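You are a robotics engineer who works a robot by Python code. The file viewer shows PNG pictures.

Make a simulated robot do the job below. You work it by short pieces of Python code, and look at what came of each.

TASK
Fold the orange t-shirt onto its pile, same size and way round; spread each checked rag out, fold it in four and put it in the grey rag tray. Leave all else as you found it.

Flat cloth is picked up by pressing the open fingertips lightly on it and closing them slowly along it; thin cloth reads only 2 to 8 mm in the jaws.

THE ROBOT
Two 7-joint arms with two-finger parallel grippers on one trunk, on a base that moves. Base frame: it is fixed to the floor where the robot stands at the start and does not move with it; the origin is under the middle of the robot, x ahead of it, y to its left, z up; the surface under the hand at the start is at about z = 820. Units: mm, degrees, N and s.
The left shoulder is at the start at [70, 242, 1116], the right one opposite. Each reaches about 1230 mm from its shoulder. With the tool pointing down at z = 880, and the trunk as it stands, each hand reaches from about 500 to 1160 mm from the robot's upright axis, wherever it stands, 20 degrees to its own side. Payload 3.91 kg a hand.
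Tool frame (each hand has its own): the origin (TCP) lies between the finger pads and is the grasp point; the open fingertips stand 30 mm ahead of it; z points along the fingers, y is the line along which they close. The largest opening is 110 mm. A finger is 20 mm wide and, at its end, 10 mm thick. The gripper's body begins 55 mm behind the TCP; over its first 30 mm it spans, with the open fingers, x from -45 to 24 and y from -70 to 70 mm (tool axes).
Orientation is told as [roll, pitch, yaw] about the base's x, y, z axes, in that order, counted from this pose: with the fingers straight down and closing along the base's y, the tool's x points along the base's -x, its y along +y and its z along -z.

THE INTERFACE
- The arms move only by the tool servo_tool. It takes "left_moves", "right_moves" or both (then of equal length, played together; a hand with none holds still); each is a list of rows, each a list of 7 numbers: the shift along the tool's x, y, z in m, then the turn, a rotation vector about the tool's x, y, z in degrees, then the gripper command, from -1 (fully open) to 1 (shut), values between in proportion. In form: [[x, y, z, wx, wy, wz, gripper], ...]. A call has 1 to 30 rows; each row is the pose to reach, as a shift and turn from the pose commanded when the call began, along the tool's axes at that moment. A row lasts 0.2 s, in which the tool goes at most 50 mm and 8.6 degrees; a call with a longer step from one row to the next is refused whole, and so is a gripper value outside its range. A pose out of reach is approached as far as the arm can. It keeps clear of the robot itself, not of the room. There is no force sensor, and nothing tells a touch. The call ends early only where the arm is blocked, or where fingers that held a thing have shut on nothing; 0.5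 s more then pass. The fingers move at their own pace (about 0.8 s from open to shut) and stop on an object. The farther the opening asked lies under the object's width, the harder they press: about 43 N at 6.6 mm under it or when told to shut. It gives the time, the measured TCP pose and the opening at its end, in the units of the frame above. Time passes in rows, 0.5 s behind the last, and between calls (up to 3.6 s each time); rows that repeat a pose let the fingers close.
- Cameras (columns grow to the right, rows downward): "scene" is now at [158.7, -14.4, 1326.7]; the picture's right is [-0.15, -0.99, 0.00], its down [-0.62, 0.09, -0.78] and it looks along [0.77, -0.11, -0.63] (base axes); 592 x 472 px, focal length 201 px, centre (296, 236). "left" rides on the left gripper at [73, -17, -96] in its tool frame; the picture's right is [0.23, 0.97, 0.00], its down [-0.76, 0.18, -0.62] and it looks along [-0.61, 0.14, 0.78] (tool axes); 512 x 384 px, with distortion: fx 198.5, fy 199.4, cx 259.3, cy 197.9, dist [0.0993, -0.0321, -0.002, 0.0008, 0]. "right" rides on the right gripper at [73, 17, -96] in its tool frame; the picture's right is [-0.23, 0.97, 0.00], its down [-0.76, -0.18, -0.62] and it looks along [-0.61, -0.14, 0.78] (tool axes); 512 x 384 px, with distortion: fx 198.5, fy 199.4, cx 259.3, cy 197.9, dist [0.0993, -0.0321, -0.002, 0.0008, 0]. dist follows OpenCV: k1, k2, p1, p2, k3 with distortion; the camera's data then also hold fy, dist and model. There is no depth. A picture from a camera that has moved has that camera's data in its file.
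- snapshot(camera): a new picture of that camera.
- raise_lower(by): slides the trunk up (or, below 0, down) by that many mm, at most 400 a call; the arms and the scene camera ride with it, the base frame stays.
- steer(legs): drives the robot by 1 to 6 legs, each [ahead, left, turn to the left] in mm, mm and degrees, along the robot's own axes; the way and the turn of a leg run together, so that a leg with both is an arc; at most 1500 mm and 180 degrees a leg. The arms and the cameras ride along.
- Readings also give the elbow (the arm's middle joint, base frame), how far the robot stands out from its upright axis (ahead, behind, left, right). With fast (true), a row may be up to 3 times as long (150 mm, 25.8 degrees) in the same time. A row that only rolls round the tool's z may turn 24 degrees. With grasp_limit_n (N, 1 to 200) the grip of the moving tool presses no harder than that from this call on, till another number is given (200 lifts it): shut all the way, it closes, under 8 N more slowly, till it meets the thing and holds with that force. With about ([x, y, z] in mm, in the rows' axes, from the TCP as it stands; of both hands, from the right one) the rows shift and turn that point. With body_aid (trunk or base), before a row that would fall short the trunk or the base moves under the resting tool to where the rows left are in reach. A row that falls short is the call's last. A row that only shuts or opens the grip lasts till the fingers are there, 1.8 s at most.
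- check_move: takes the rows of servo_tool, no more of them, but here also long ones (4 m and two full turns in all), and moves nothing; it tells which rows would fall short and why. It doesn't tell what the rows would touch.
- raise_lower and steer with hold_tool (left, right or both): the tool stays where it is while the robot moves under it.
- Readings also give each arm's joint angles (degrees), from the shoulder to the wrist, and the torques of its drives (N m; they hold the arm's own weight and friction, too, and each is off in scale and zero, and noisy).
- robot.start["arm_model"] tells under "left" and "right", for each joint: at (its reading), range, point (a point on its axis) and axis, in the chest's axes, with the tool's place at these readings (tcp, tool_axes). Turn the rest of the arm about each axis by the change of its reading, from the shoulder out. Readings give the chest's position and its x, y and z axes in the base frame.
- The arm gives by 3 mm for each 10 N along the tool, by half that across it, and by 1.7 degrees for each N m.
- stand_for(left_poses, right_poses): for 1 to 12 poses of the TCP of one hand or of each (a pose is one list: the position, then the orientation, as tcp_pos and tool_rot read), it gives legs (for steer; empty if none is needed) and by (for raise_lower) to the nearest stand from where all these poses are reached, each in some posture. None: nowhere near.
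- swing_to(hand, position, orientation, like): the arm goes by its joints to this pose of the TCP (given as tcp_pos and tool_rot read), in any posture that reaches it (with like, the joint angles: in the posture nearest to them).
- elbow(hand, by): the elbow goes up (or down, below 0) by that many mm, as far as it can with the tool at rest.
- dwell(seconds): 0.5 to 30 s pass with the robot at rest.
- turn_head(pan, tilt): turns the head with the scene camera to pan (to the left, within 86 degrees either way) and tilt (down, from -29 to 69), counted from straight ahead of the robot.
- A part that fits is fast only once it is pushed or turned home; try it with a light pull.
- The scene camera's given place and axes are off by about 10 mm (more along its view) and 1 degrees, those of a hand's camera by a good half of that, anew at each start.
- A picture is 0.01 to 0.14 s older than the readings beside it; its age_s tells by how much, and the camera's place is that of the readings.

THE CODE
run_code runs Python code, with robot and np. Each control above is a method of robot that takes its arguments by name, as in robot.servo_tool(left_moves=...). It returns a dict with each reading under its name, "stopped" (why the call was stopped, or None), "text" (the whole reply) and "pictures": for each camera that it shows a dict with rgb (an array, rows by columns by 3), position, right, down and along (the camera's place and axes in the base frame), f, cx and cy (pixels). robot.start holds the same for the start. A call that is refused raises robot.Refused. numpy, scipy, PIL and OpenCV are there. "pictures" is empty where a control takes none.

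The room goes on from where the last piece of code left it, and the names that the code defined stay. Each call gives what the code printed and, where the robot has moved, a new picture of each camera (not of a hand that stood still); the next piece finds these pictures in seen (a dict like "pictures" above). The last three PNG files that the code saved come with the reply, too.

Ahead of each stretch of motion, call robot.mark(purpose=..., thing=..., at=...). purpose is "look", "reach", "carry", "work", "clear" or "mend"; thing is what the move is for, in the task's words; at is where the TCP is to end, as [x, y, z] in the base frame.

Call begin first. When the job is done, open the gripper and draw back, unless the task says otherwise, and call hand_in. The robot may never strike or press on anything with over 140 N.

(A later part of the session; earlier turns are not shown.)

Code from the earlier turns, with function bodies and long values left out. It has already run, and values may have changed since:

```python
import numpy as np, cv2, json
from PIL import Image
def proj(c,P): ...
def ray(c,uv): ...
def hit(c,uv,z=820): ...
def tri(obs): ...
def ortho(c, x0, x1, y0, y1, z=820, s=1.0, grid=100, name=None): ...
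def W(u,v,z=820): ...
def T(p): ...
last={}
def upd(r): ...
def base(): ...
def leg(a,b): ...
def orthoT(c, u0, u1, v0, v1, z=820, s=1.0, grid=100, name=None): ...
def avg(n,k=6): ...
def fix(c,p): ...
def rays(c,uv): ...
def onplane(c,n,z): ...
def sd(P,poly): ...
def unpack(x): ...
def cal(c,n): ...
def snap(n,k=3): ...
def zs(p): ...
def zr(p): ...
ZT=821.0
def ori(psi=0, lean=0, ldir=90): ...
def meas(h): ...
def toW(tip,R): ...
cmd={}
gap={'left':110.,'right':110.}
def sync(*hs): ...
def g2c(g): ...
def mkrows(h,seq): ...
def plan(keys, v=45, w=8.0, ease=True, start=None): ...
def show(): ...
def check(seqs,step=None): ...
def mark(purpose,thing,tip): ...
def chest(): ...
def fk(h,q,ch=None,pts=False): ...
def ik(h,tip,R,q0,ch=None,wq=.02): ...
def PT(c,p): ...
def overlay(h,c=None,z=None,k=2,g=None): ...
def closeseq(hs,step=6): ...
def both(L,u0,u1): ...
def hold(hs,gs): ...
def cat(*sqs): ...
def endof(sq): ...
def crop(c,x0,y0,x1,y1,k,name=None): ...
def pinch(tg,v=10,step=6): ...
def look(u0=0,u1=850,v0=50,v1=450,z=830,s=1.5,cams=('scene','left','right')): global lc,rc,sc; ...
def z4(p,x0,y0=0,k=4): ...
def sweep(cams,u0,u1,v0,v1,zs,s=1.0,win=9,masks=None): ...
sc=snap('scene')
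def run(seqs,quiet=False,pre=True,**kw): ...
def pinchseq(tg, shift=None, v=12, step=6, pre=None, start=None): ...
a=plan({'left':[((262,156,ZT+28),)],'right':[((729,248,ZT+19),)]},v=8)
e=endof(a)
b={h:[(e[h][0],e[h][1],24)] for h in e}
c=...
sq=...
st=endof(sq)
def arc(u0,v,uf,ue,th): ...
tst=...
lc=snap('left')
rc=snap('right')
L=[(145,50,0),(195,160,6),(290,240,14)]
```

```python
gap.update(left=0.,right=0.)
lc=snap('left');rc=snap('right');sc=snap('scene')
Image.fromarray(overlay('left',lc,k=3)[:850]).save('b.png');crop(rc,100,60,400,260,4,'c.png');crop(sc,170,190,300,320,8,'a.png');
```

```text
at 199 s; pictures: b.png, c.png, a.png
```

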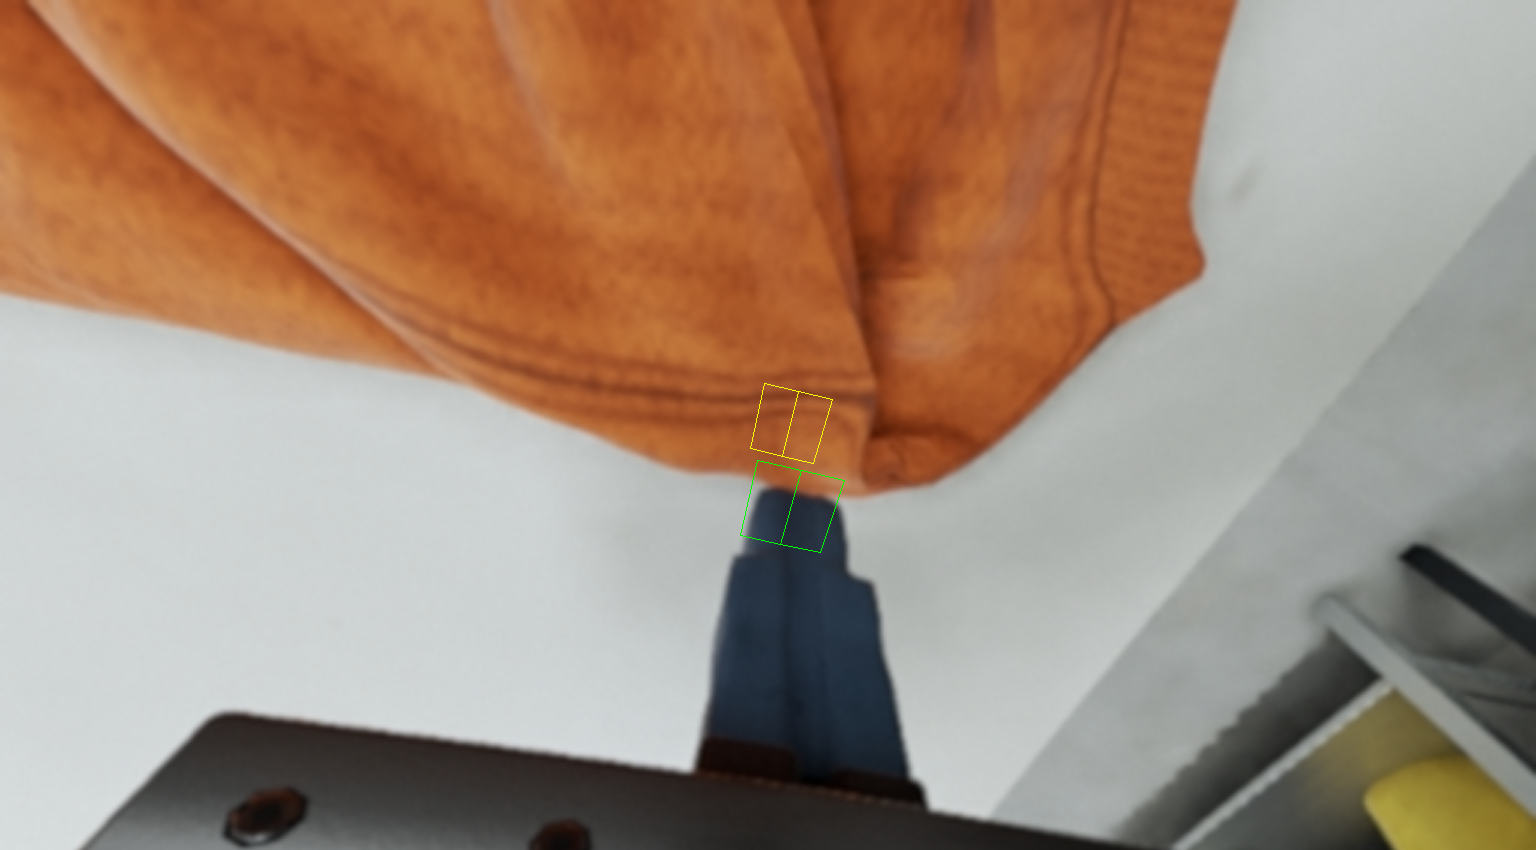

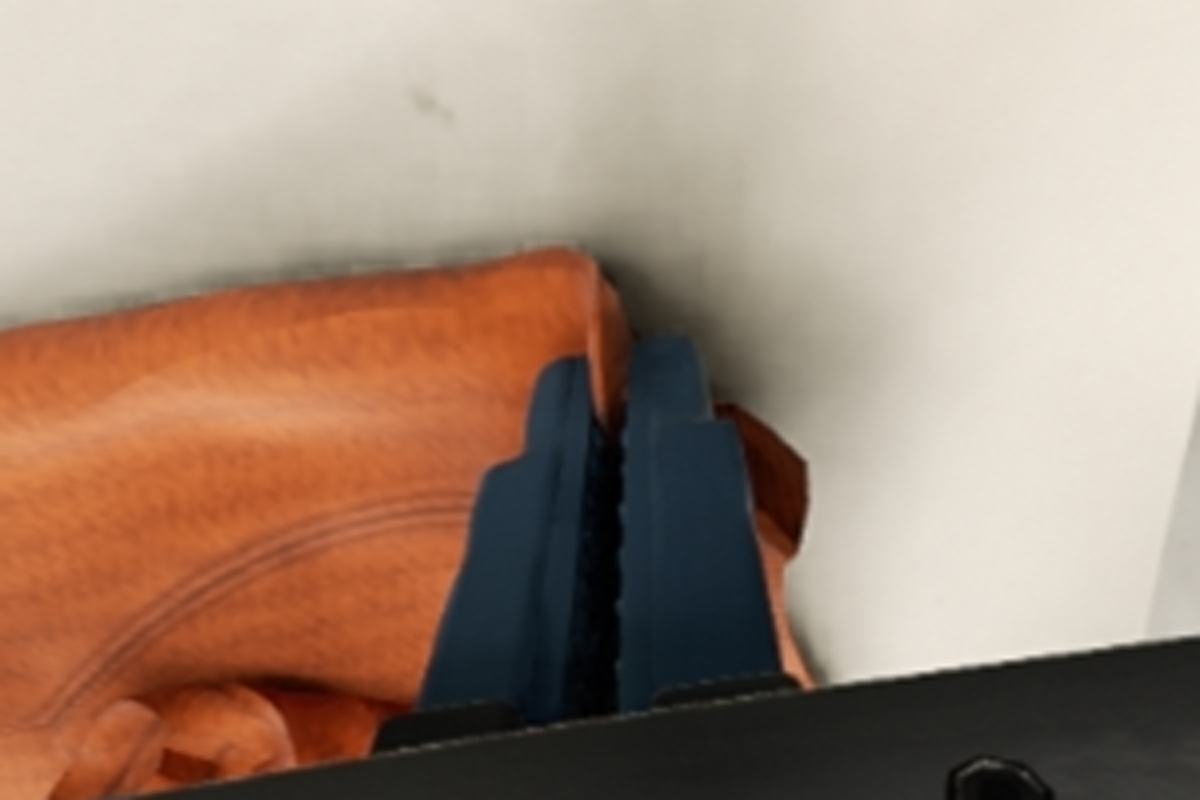

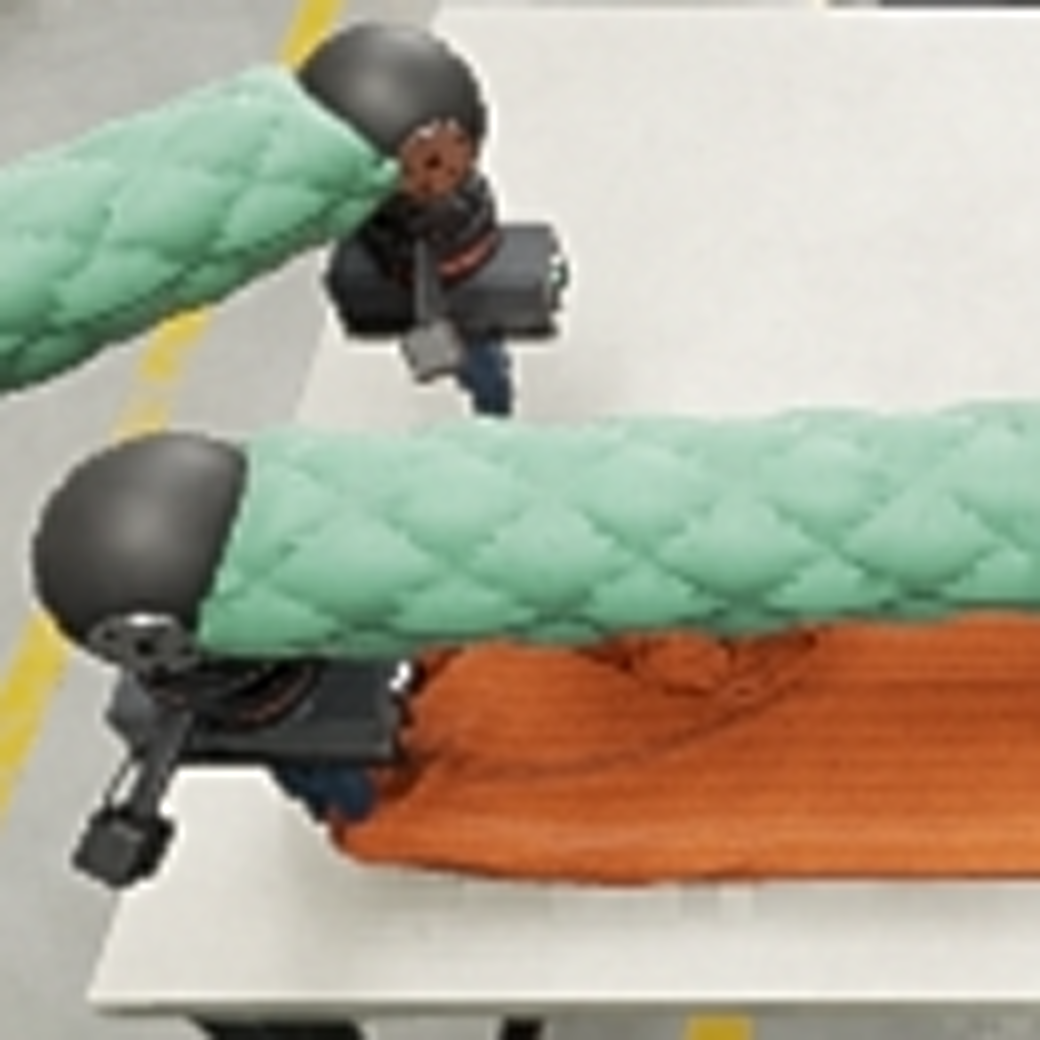

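```python
print(T(hit(lc,(872/3,400/3),835)),T(hit(lc,(930/3,485/3),830)),T(hit(lc,(1040/3,395/3),825)),T(hit(lc,(1205/3,268/3),825)))
mark("mend","orange t-shirt",(124,288,ZT))
a=plan({'left':[((126,289,ZT+40),ori(0,4,0),46),((122,288,ZT+.5),)]},v=[10,12])
r=run(a)
lc=snap('left');Image.fromarray(overlay('left',lc,k=3)[:850]).save('b.png')
```

```text
[126.5 277.2 835. ] [100.2 299.  830. ] [ 79.9 269.1 825. ] [ 57.8 233.9 825. ]
7 rows
left tip [121.7 288.1 823.3] err [-0.3  0.1  1.8] ang 0.3 gap 46.4 q [ 41  50 -62 100  62 -80  44] tq [29.72, 18.97, 18.53, 8.93]
right tip [124.2  49.1 873.3] err [ 0.2 -0.   0.2] ang 0.1 gap 3.6 q [ 53  -1 -90  98  53 -95  98] tq [40.66, -10.88, 18.65, 14.07]
t 200.8 chest z 1400.9 base [ 430.3 -426.6   90.1]
at 201 s; pictures: scene, left, b.png
```

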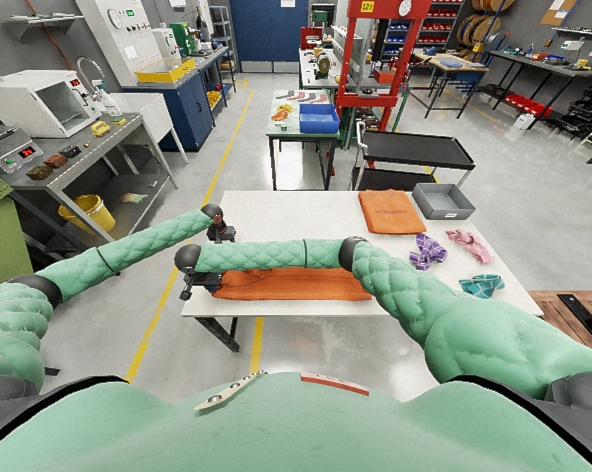

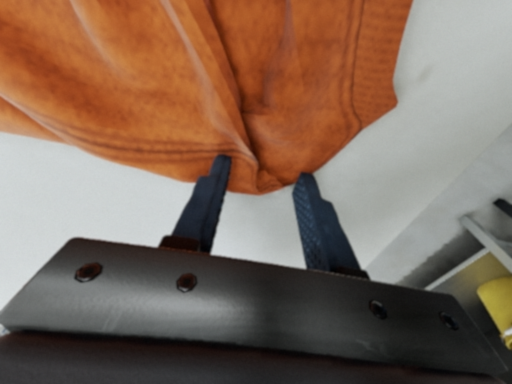

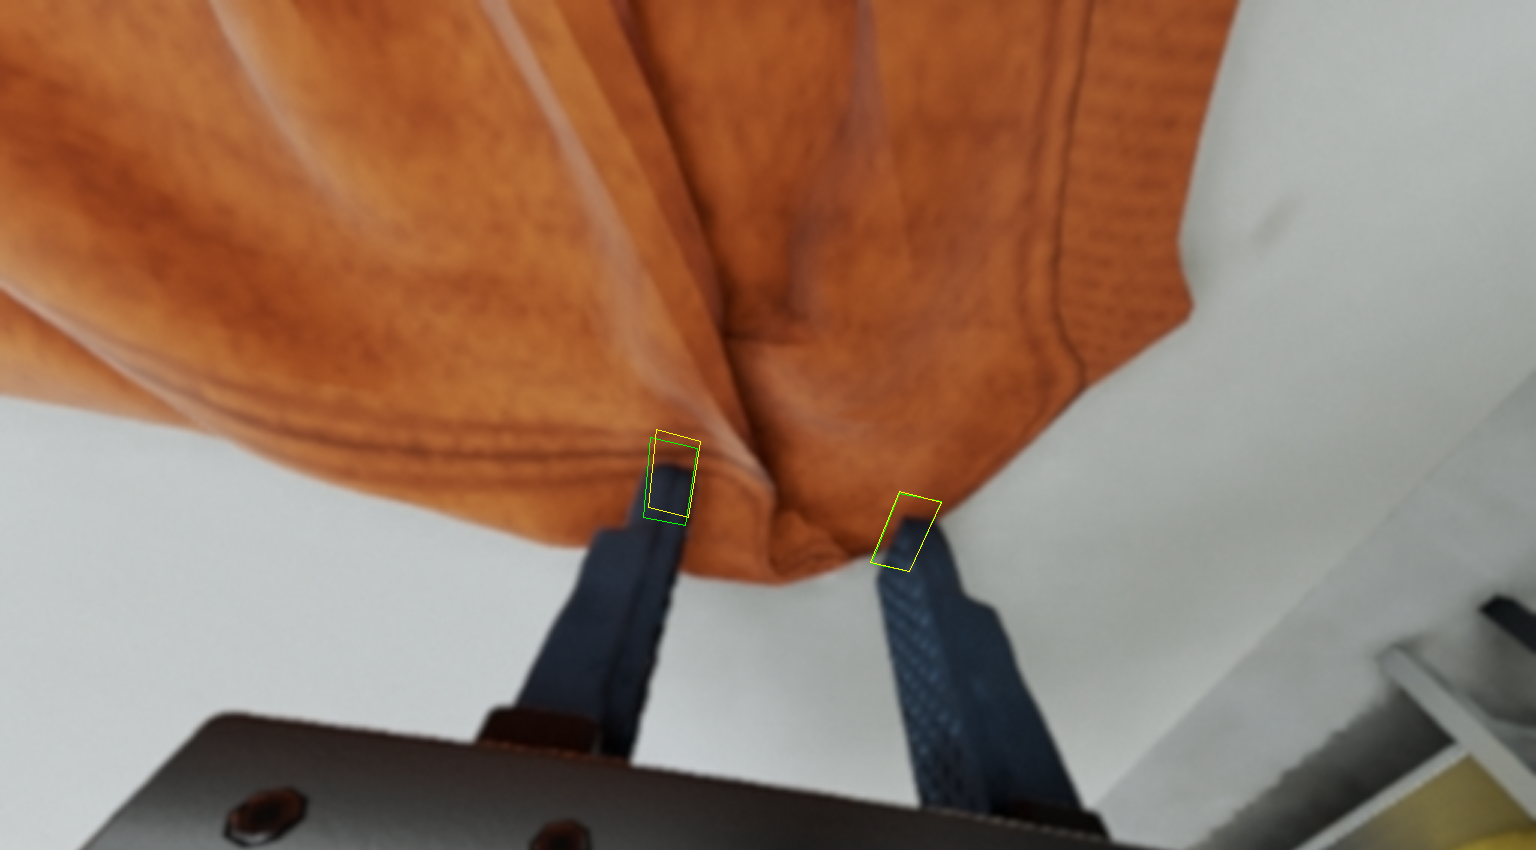

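```python
p=np.array([121,279,ZT-.3]);R=cmd['left'][1]
a={'left':[((122,287,ZT+11),R,46),((121,280,ZT+11),R,46),(p,R,46),(p,R,46)]+[(p+[(46-g)*.15,0,0],R,g) for g in (40,34,28,22,16,10)]+[(p+[5.4,0,0],R,0)]*2}
r=run(a)
lc=snap('left');crop(lc,100,40,400,260,4,'b.png');
```

```text
12 rows
left tip [125.8 279.5 824.4] err [-0.6  0.5  3.7] ang 0.4 gap 3.2 q [ 40  50 -62 101  61 -80  44] tq [26.3, 17.2, 16.66, 8.89]
right tip [124.2  49.3 873.1] err [ 0.2  0.2 -0. ] ang 0.1 gap 3.6 q [ 53  -1 -90  98  53 -95  98] tq [41.05, -10.93, 19.14, 14.21]
t 204.7 chest z 1400.8 base [ 430.3 -426.6   90.1]
at 205 s; pictures: scene, left, b.png
```

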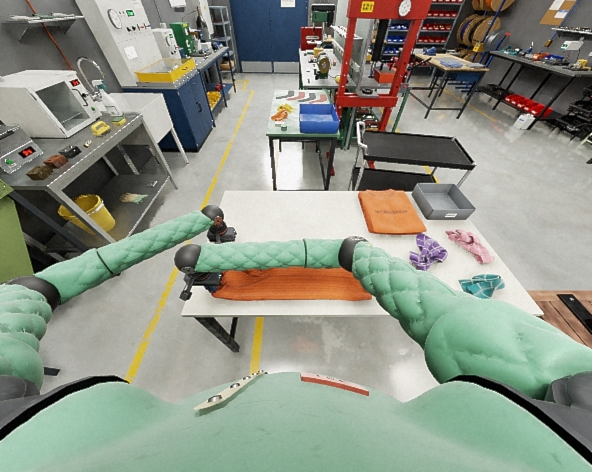

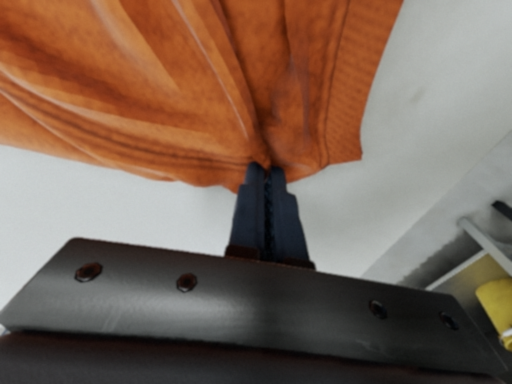

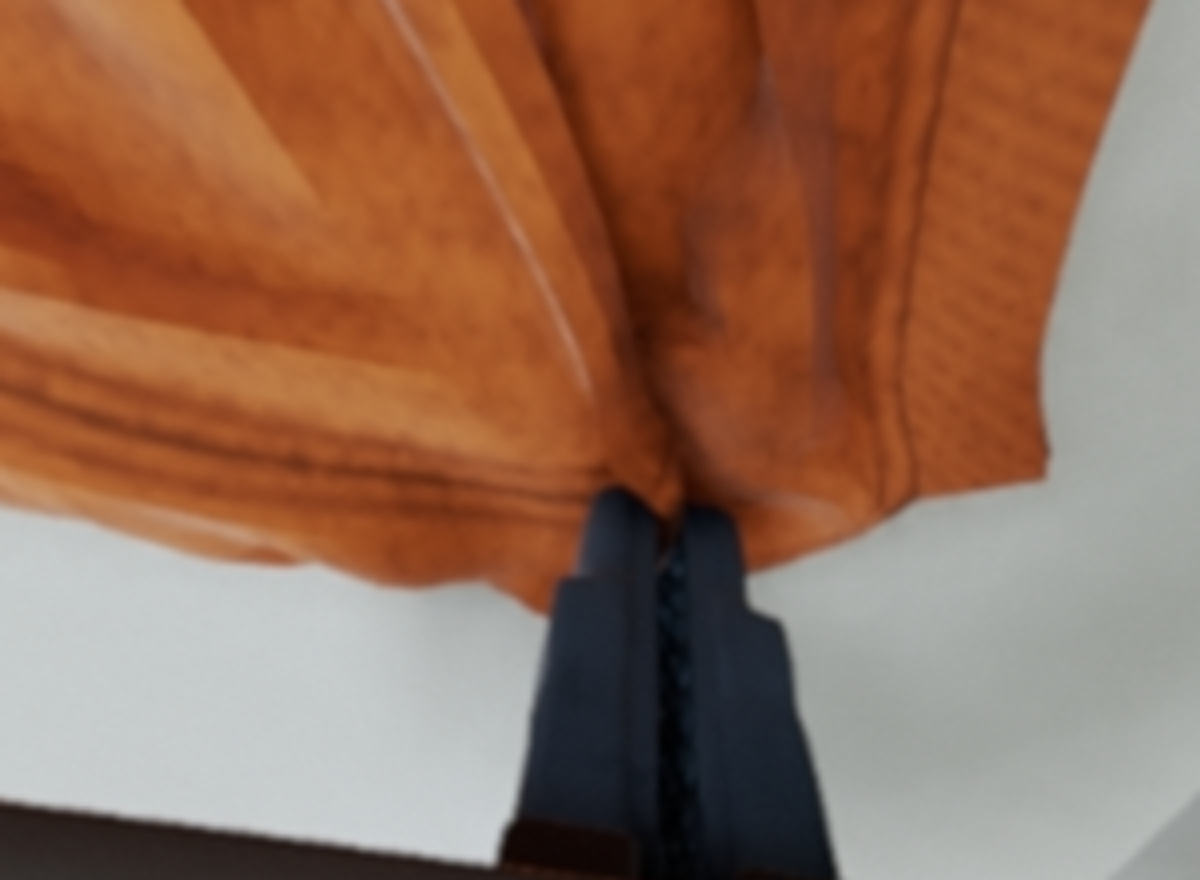

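```python
mark("work","orange t-shirt",(690,281,ZT+25))
L=[(140,45,-2),(195,160,6),(290,240,14)]
r=run(plan({'left':[((u,281,ZT+z),ori(0,a,180)) for u,z,a in L],'right':[((u-d,49,ZT+z+e),ori(0,max(a,0),180)) for (u,z,a),d,e in zip(L,(12,17,10),(14,12,18))]},v=[15,30,30]))
sc=snap('scene');crop(sc,150,160,400,320,5,'b.png');
```

```text
14 rows
left tip [ 290.6  280.2 1060.3] err [ 0.6 -0.8 -0.7] ang 0.1 gap 3.2 q [  75   38  -85  111   73 -103   72] tq [42.04, 3.33, 23.08, 5.46]
right tip [ 279.5   49.  1079.1] err [-0.5  0.   0.1] ang 0.1 gap 3.6 q [ 57  18 -74 128  64 -98 100] tq [42.7, -1.81, 18.44, 11.05]
t 208.6 chest z 1400.8 base [ 430.3 -426.5   90.1]
at 209 s; pictures: scene, right, left, b.png
```

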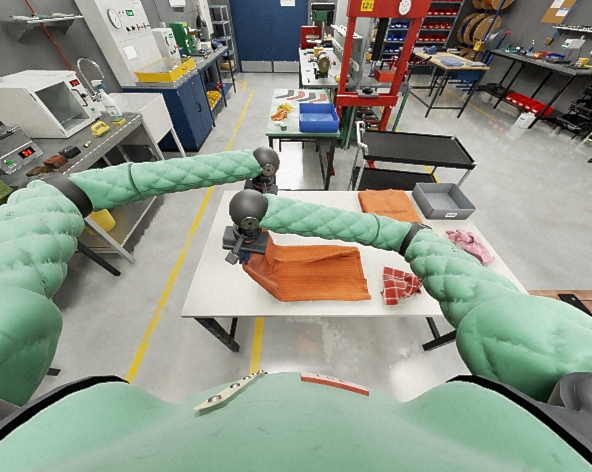

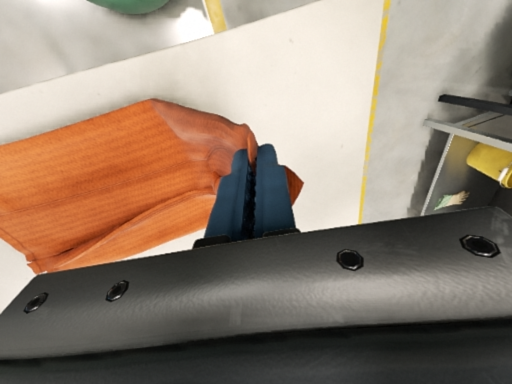

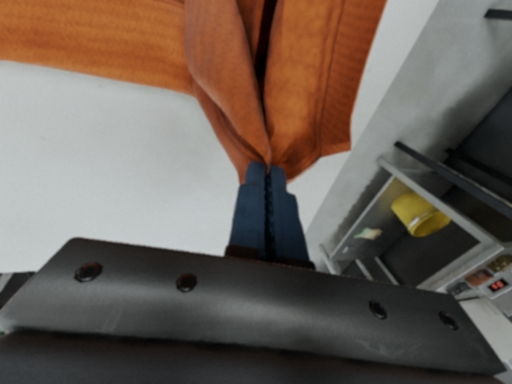

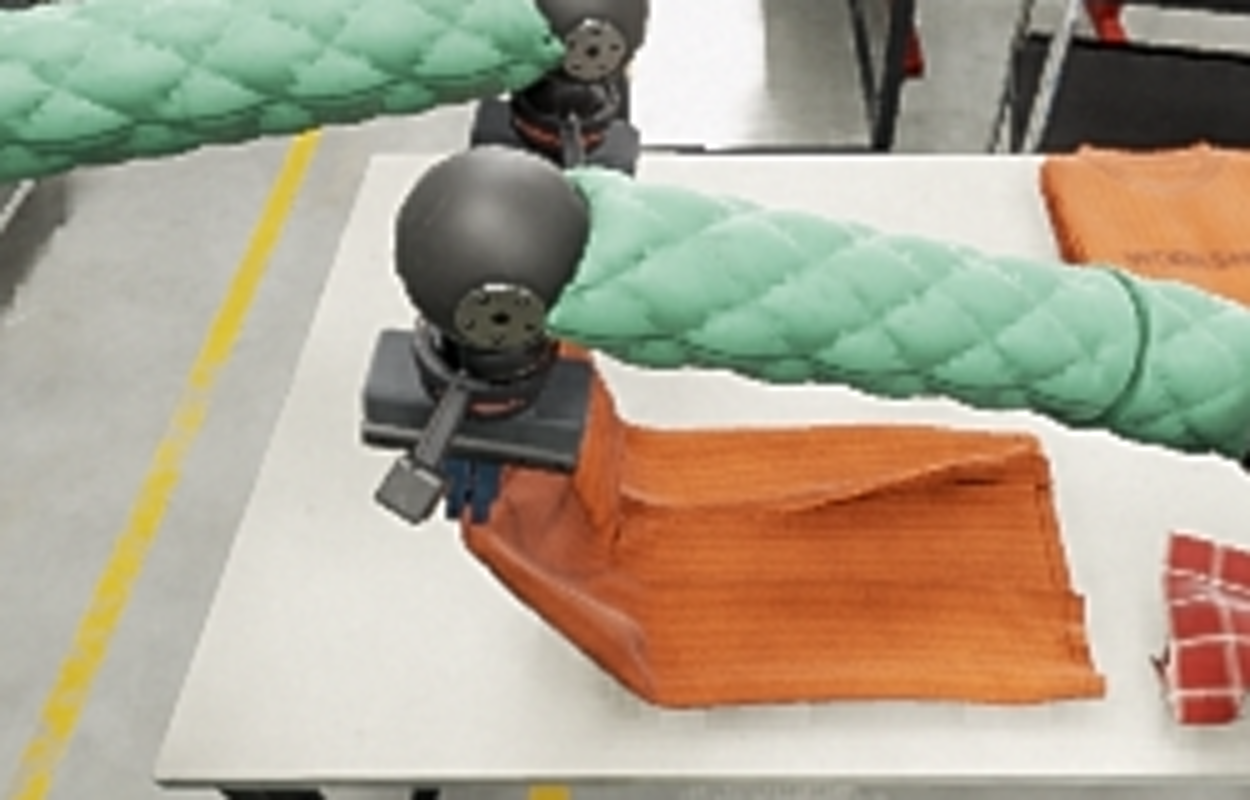

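```python
r=upd(robot.steer(legs=[[0,-230,0]]));print(r['stopped']);sync();show()
L=[(600,190,28),(660,95,38),(682,34,43)];Rr=[(608,208,28),(680,104,38),(705,32,43)]
r=run(plan({'left':[((u,281,ZT+z),ori(0,a,180)) for u,z,a in L],'right':[((u,49,ZT+z),ori(0,a,180)) for u,z,a in Rr]},v=[28,28,18]))
look(300,1000,-30,450,z=835,s=1.6,cams=('scene',));crop(sc,180,190,400,320,6,'b.png');
```

```text
None
left tip [ 526.   280.4 1060.8] err [0. 0. 0.] ang 0.0 gap 3.2 q [  75   38  -85  111   73 -103   72] tq [41.76, 3.4, 23.39, 6.03]
right tip [ 514.4   49.  1079.2] err [0. 0. 0.] ang 0.0 gap 3.6 q [ 57  17 -74 128  64 -98 100] tq [42.58, -1.91, 17.85, 11.01]
t 211.5 chest z 1400.9 base [ 660.2 -424.8   89.9]
15 rows
left tip [680.  281.4 854.4] err [-2.   0.4 -0.6] ang 0.2 gap 2.8 q [  79    5 -118   81   76 -102   83] tq [47.04, -1.78, 19.8, 3.59]
right tip [704.3  49.6 852.5] err [-0.7  0.6 -0.5] ang 0.2 gap 3.6 q [ 29  51 -70 124  63 -47  60] tq [26.51, 16.66, 15.84, 16.48]
t 216.0 chest z 1400.2 base [ 660.  -424.8   90. ]
at 217 s; pictures: scene, right, left, a.png, b.png
```

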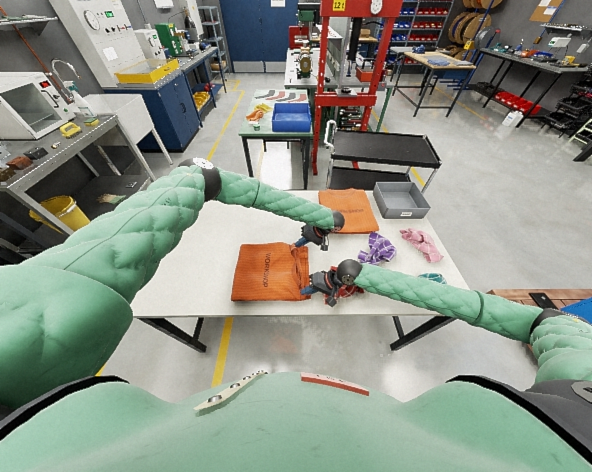

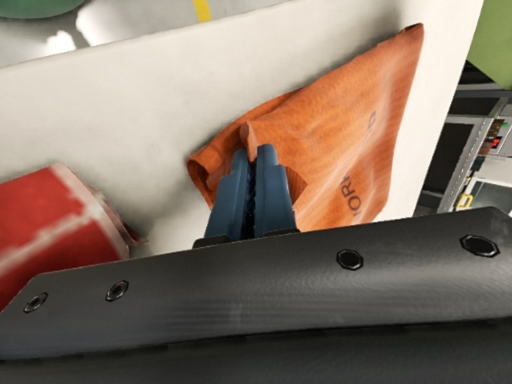

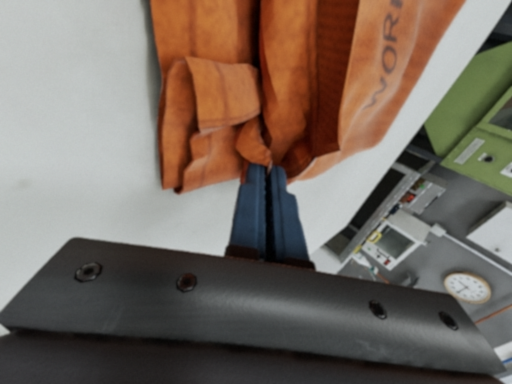

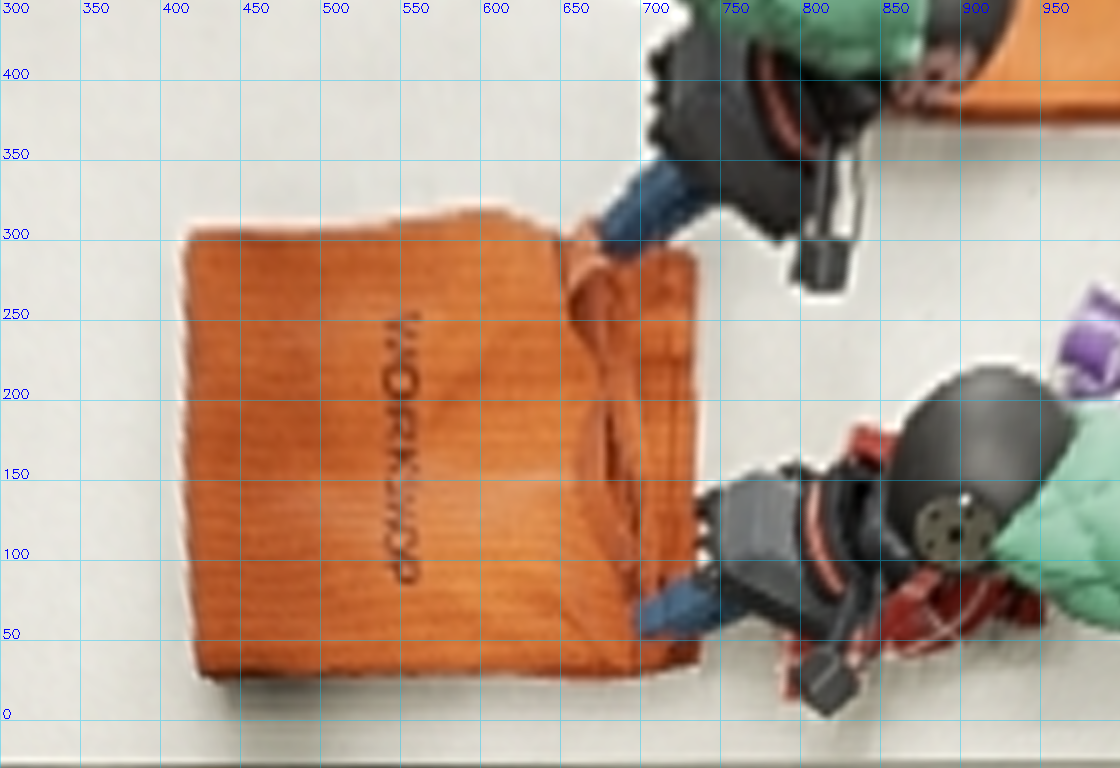

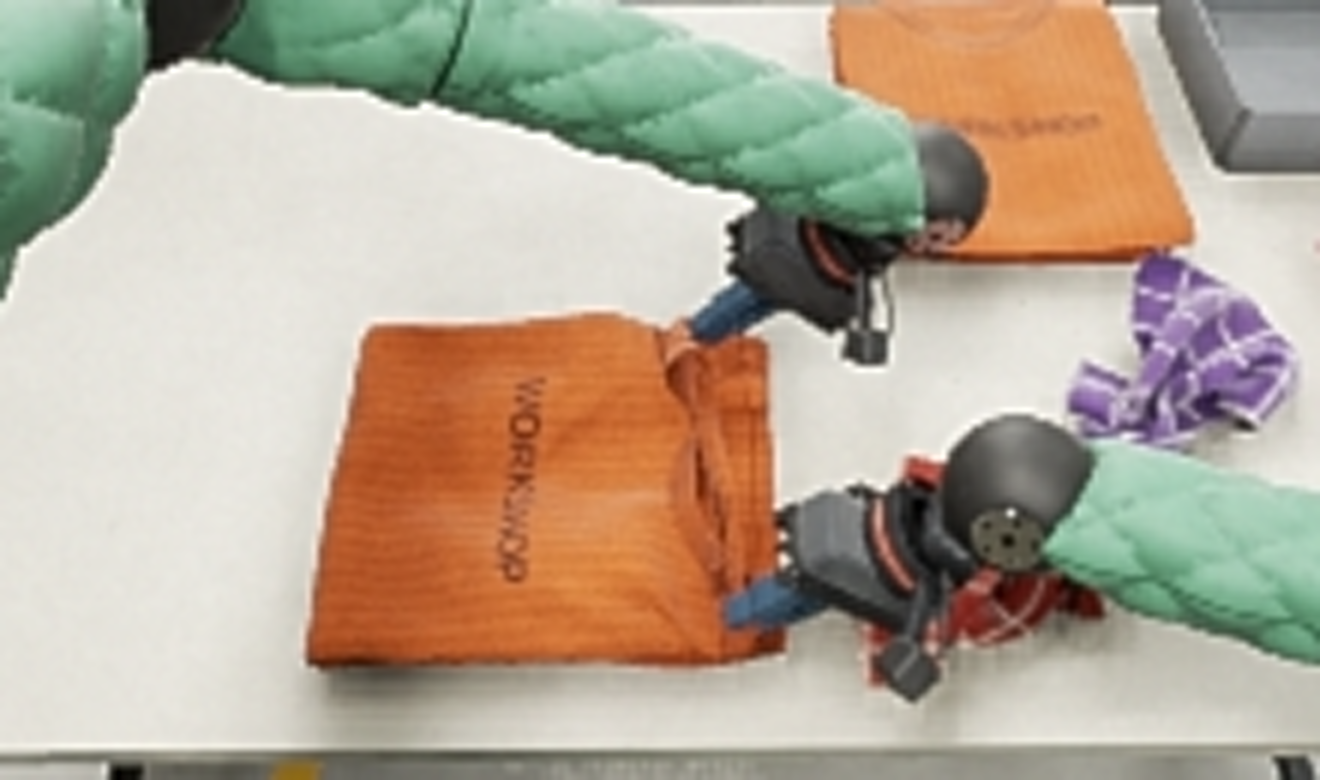

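```python
a=plan({'left':[((696,282,ZT+30),)],'right':[((715,48,ZT+31),)]},v=7)
e=endof(a);b={h:[(e[h][0],e[h][1],26)] for h in e}
c=plan({'left':[((730,282,ZT+52),),((760,300,ZT+110),ori(0,25,180),44),((720,340,ZT+170),ori(0))],'right':[((749,48,ZT+58),),((770,50,ZT+115),ori(0,25,180),44),((730,90,ZT+170),ori(0))]},v=[15,35,45],start=endof(b))
mark("clear","orange t-shirt",(720,340,ZT+170))
r=run(cat(a,b,c))
look(350,850,-30,400,z=838,s=1.5,cams=('scene','left'));crop(sc,200,200,360,320,8,'b.png');crop(rc,100,0,512,260,3,'c.png');
```

```text
15 rows
left tip [718.2 340.4 991.5] err [-1.8  0.4  0.5] ang 0.1 gap 44.0 q [ 81  21 -98  94  80 -80  74] tq [48.92, -0.26, 23.06, 3.95]
right tip [729.4  90.1 990.3] err [-0.6  0.1 -0.7] ang 0.2 gap 43.6 q [  53   39  -75  131   61 -100   85] tq [38.04, 7.59, 18.19, 12.39]
t 220.2 chest z 1401.0 base [ 660.1 -424.9   90. ]
at 220 s; pictures: scene, right, left, a.png, b.png, c.png
```

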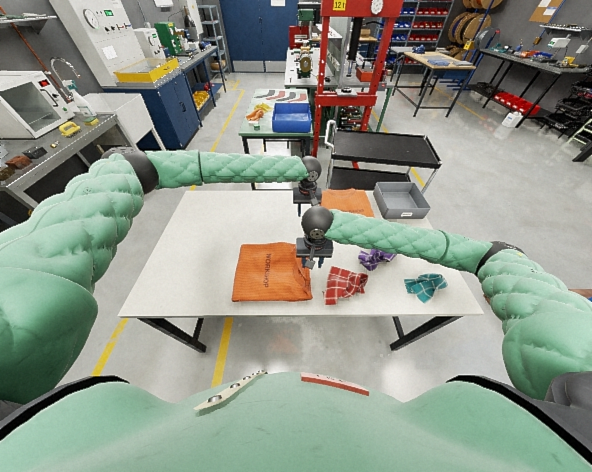

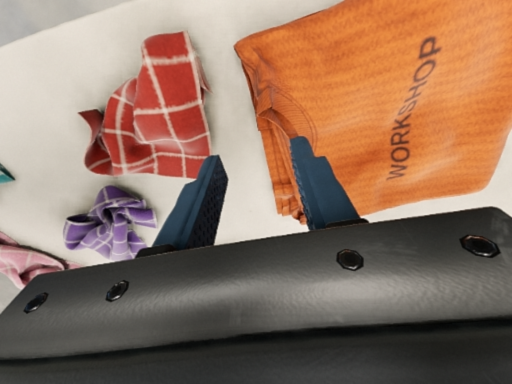

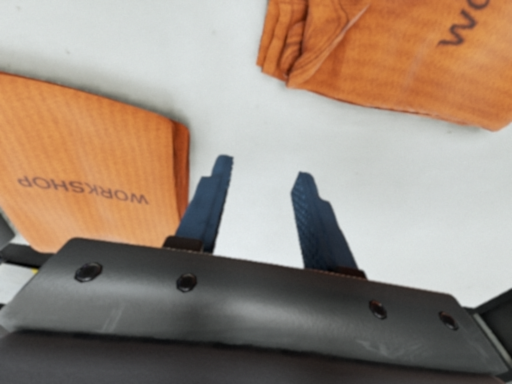

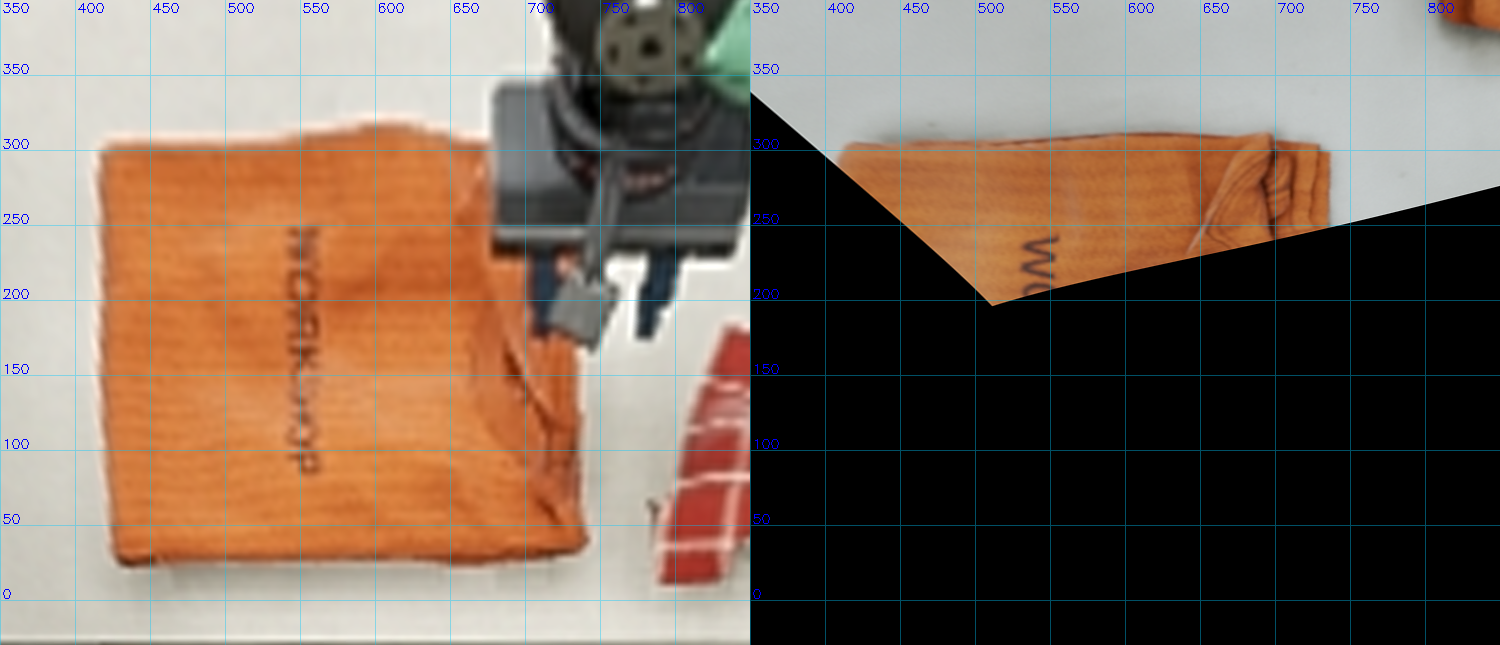

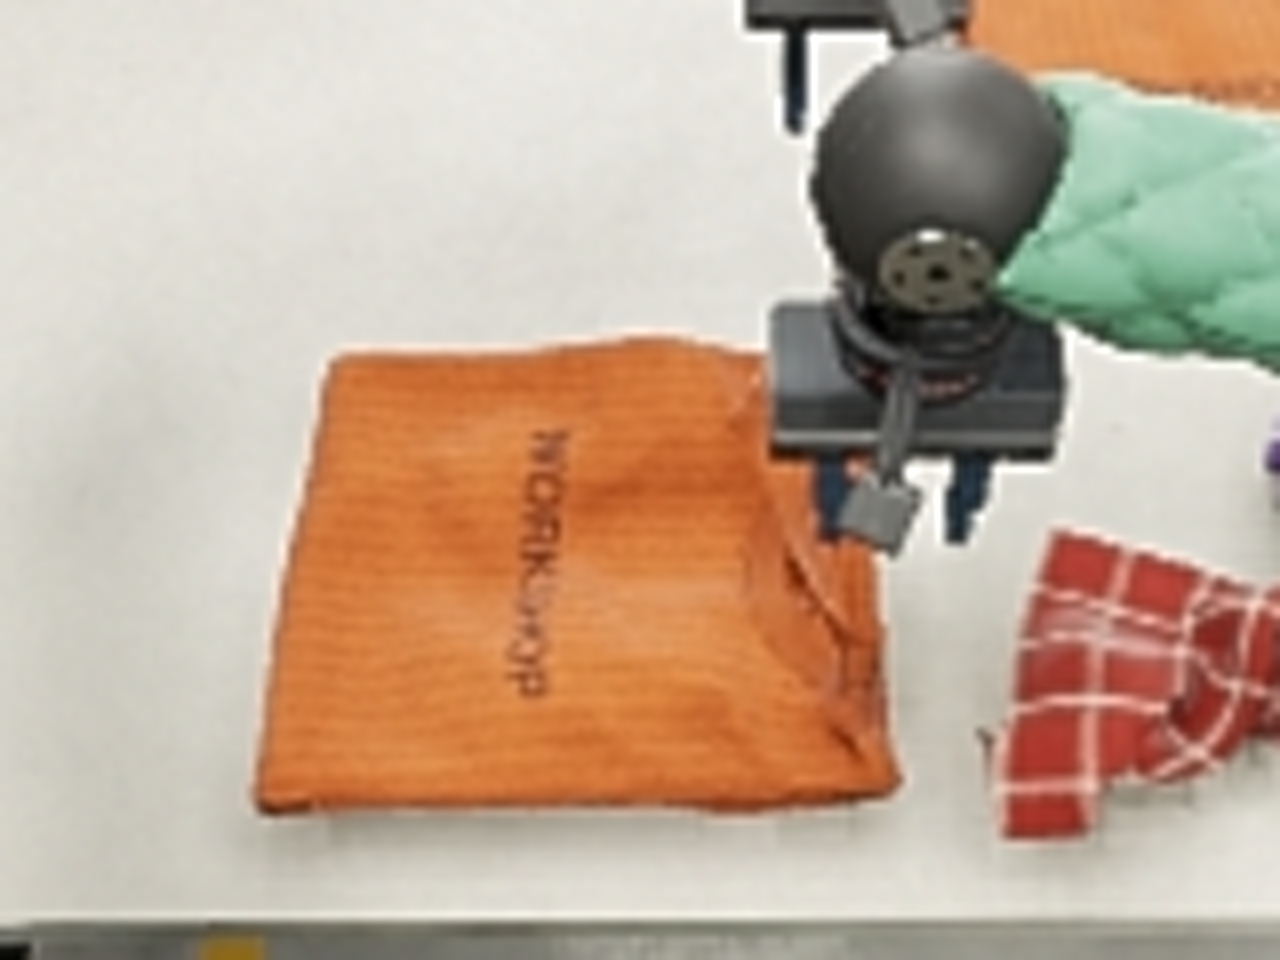

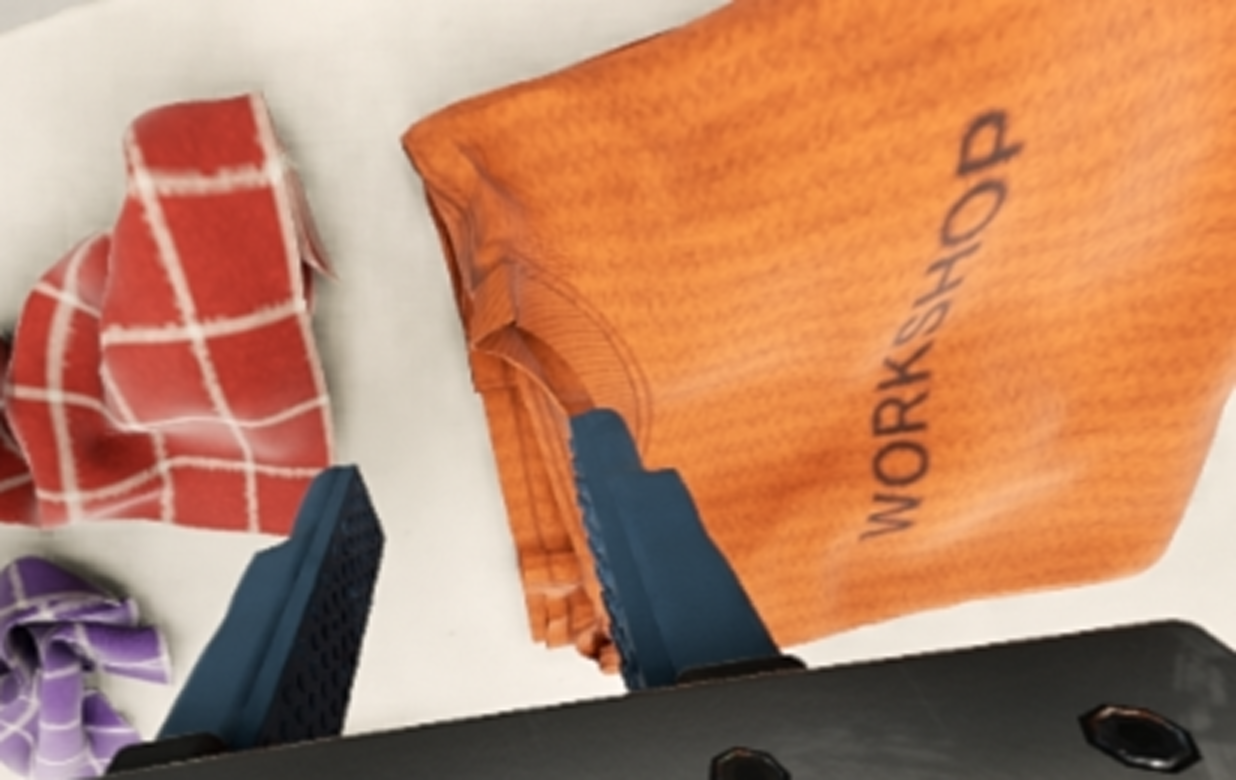

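```python
lc0,rc0,sc0=lc,rc,sc
mark("mend","orange t-shirt",(660,240,ZT+60))
r=run(plan({'left':[((672,262,ZT+100),ori(0),40)],'right':[((735,25,ZT+120),ori(90),50)]}))
lc=snap('left');rc=snap('right');sc=snap('scene')
Image.fromarray(overlay('left',lc,k=3,z=860)[:850]).save('b.png');crop(rc,0,0,400,260,3.5,'c.png');
```

```text
13 rows
left tip [670.1 262.4 920.6] err [-1.9  0.4 -0.4] ang 0.3 gap 40.0 q [  77   27 -102  104   74  -76   80] tq [44.5, 1.68, 22.65, 6.72]
right tip [734.3  25.6 940.3] err [-0.7  0.6 -0.7] ang 0.3 gap 50.4 q [ 60  41 -92 135  57 -90   4] tq [36.47, 6.8, 17.21, 12.84]
t 223.3 chest z 1401.0 base [ 660.  -424.8   90. ]
at 223 s; pictures: scene, right, left, b.png, c.png
```

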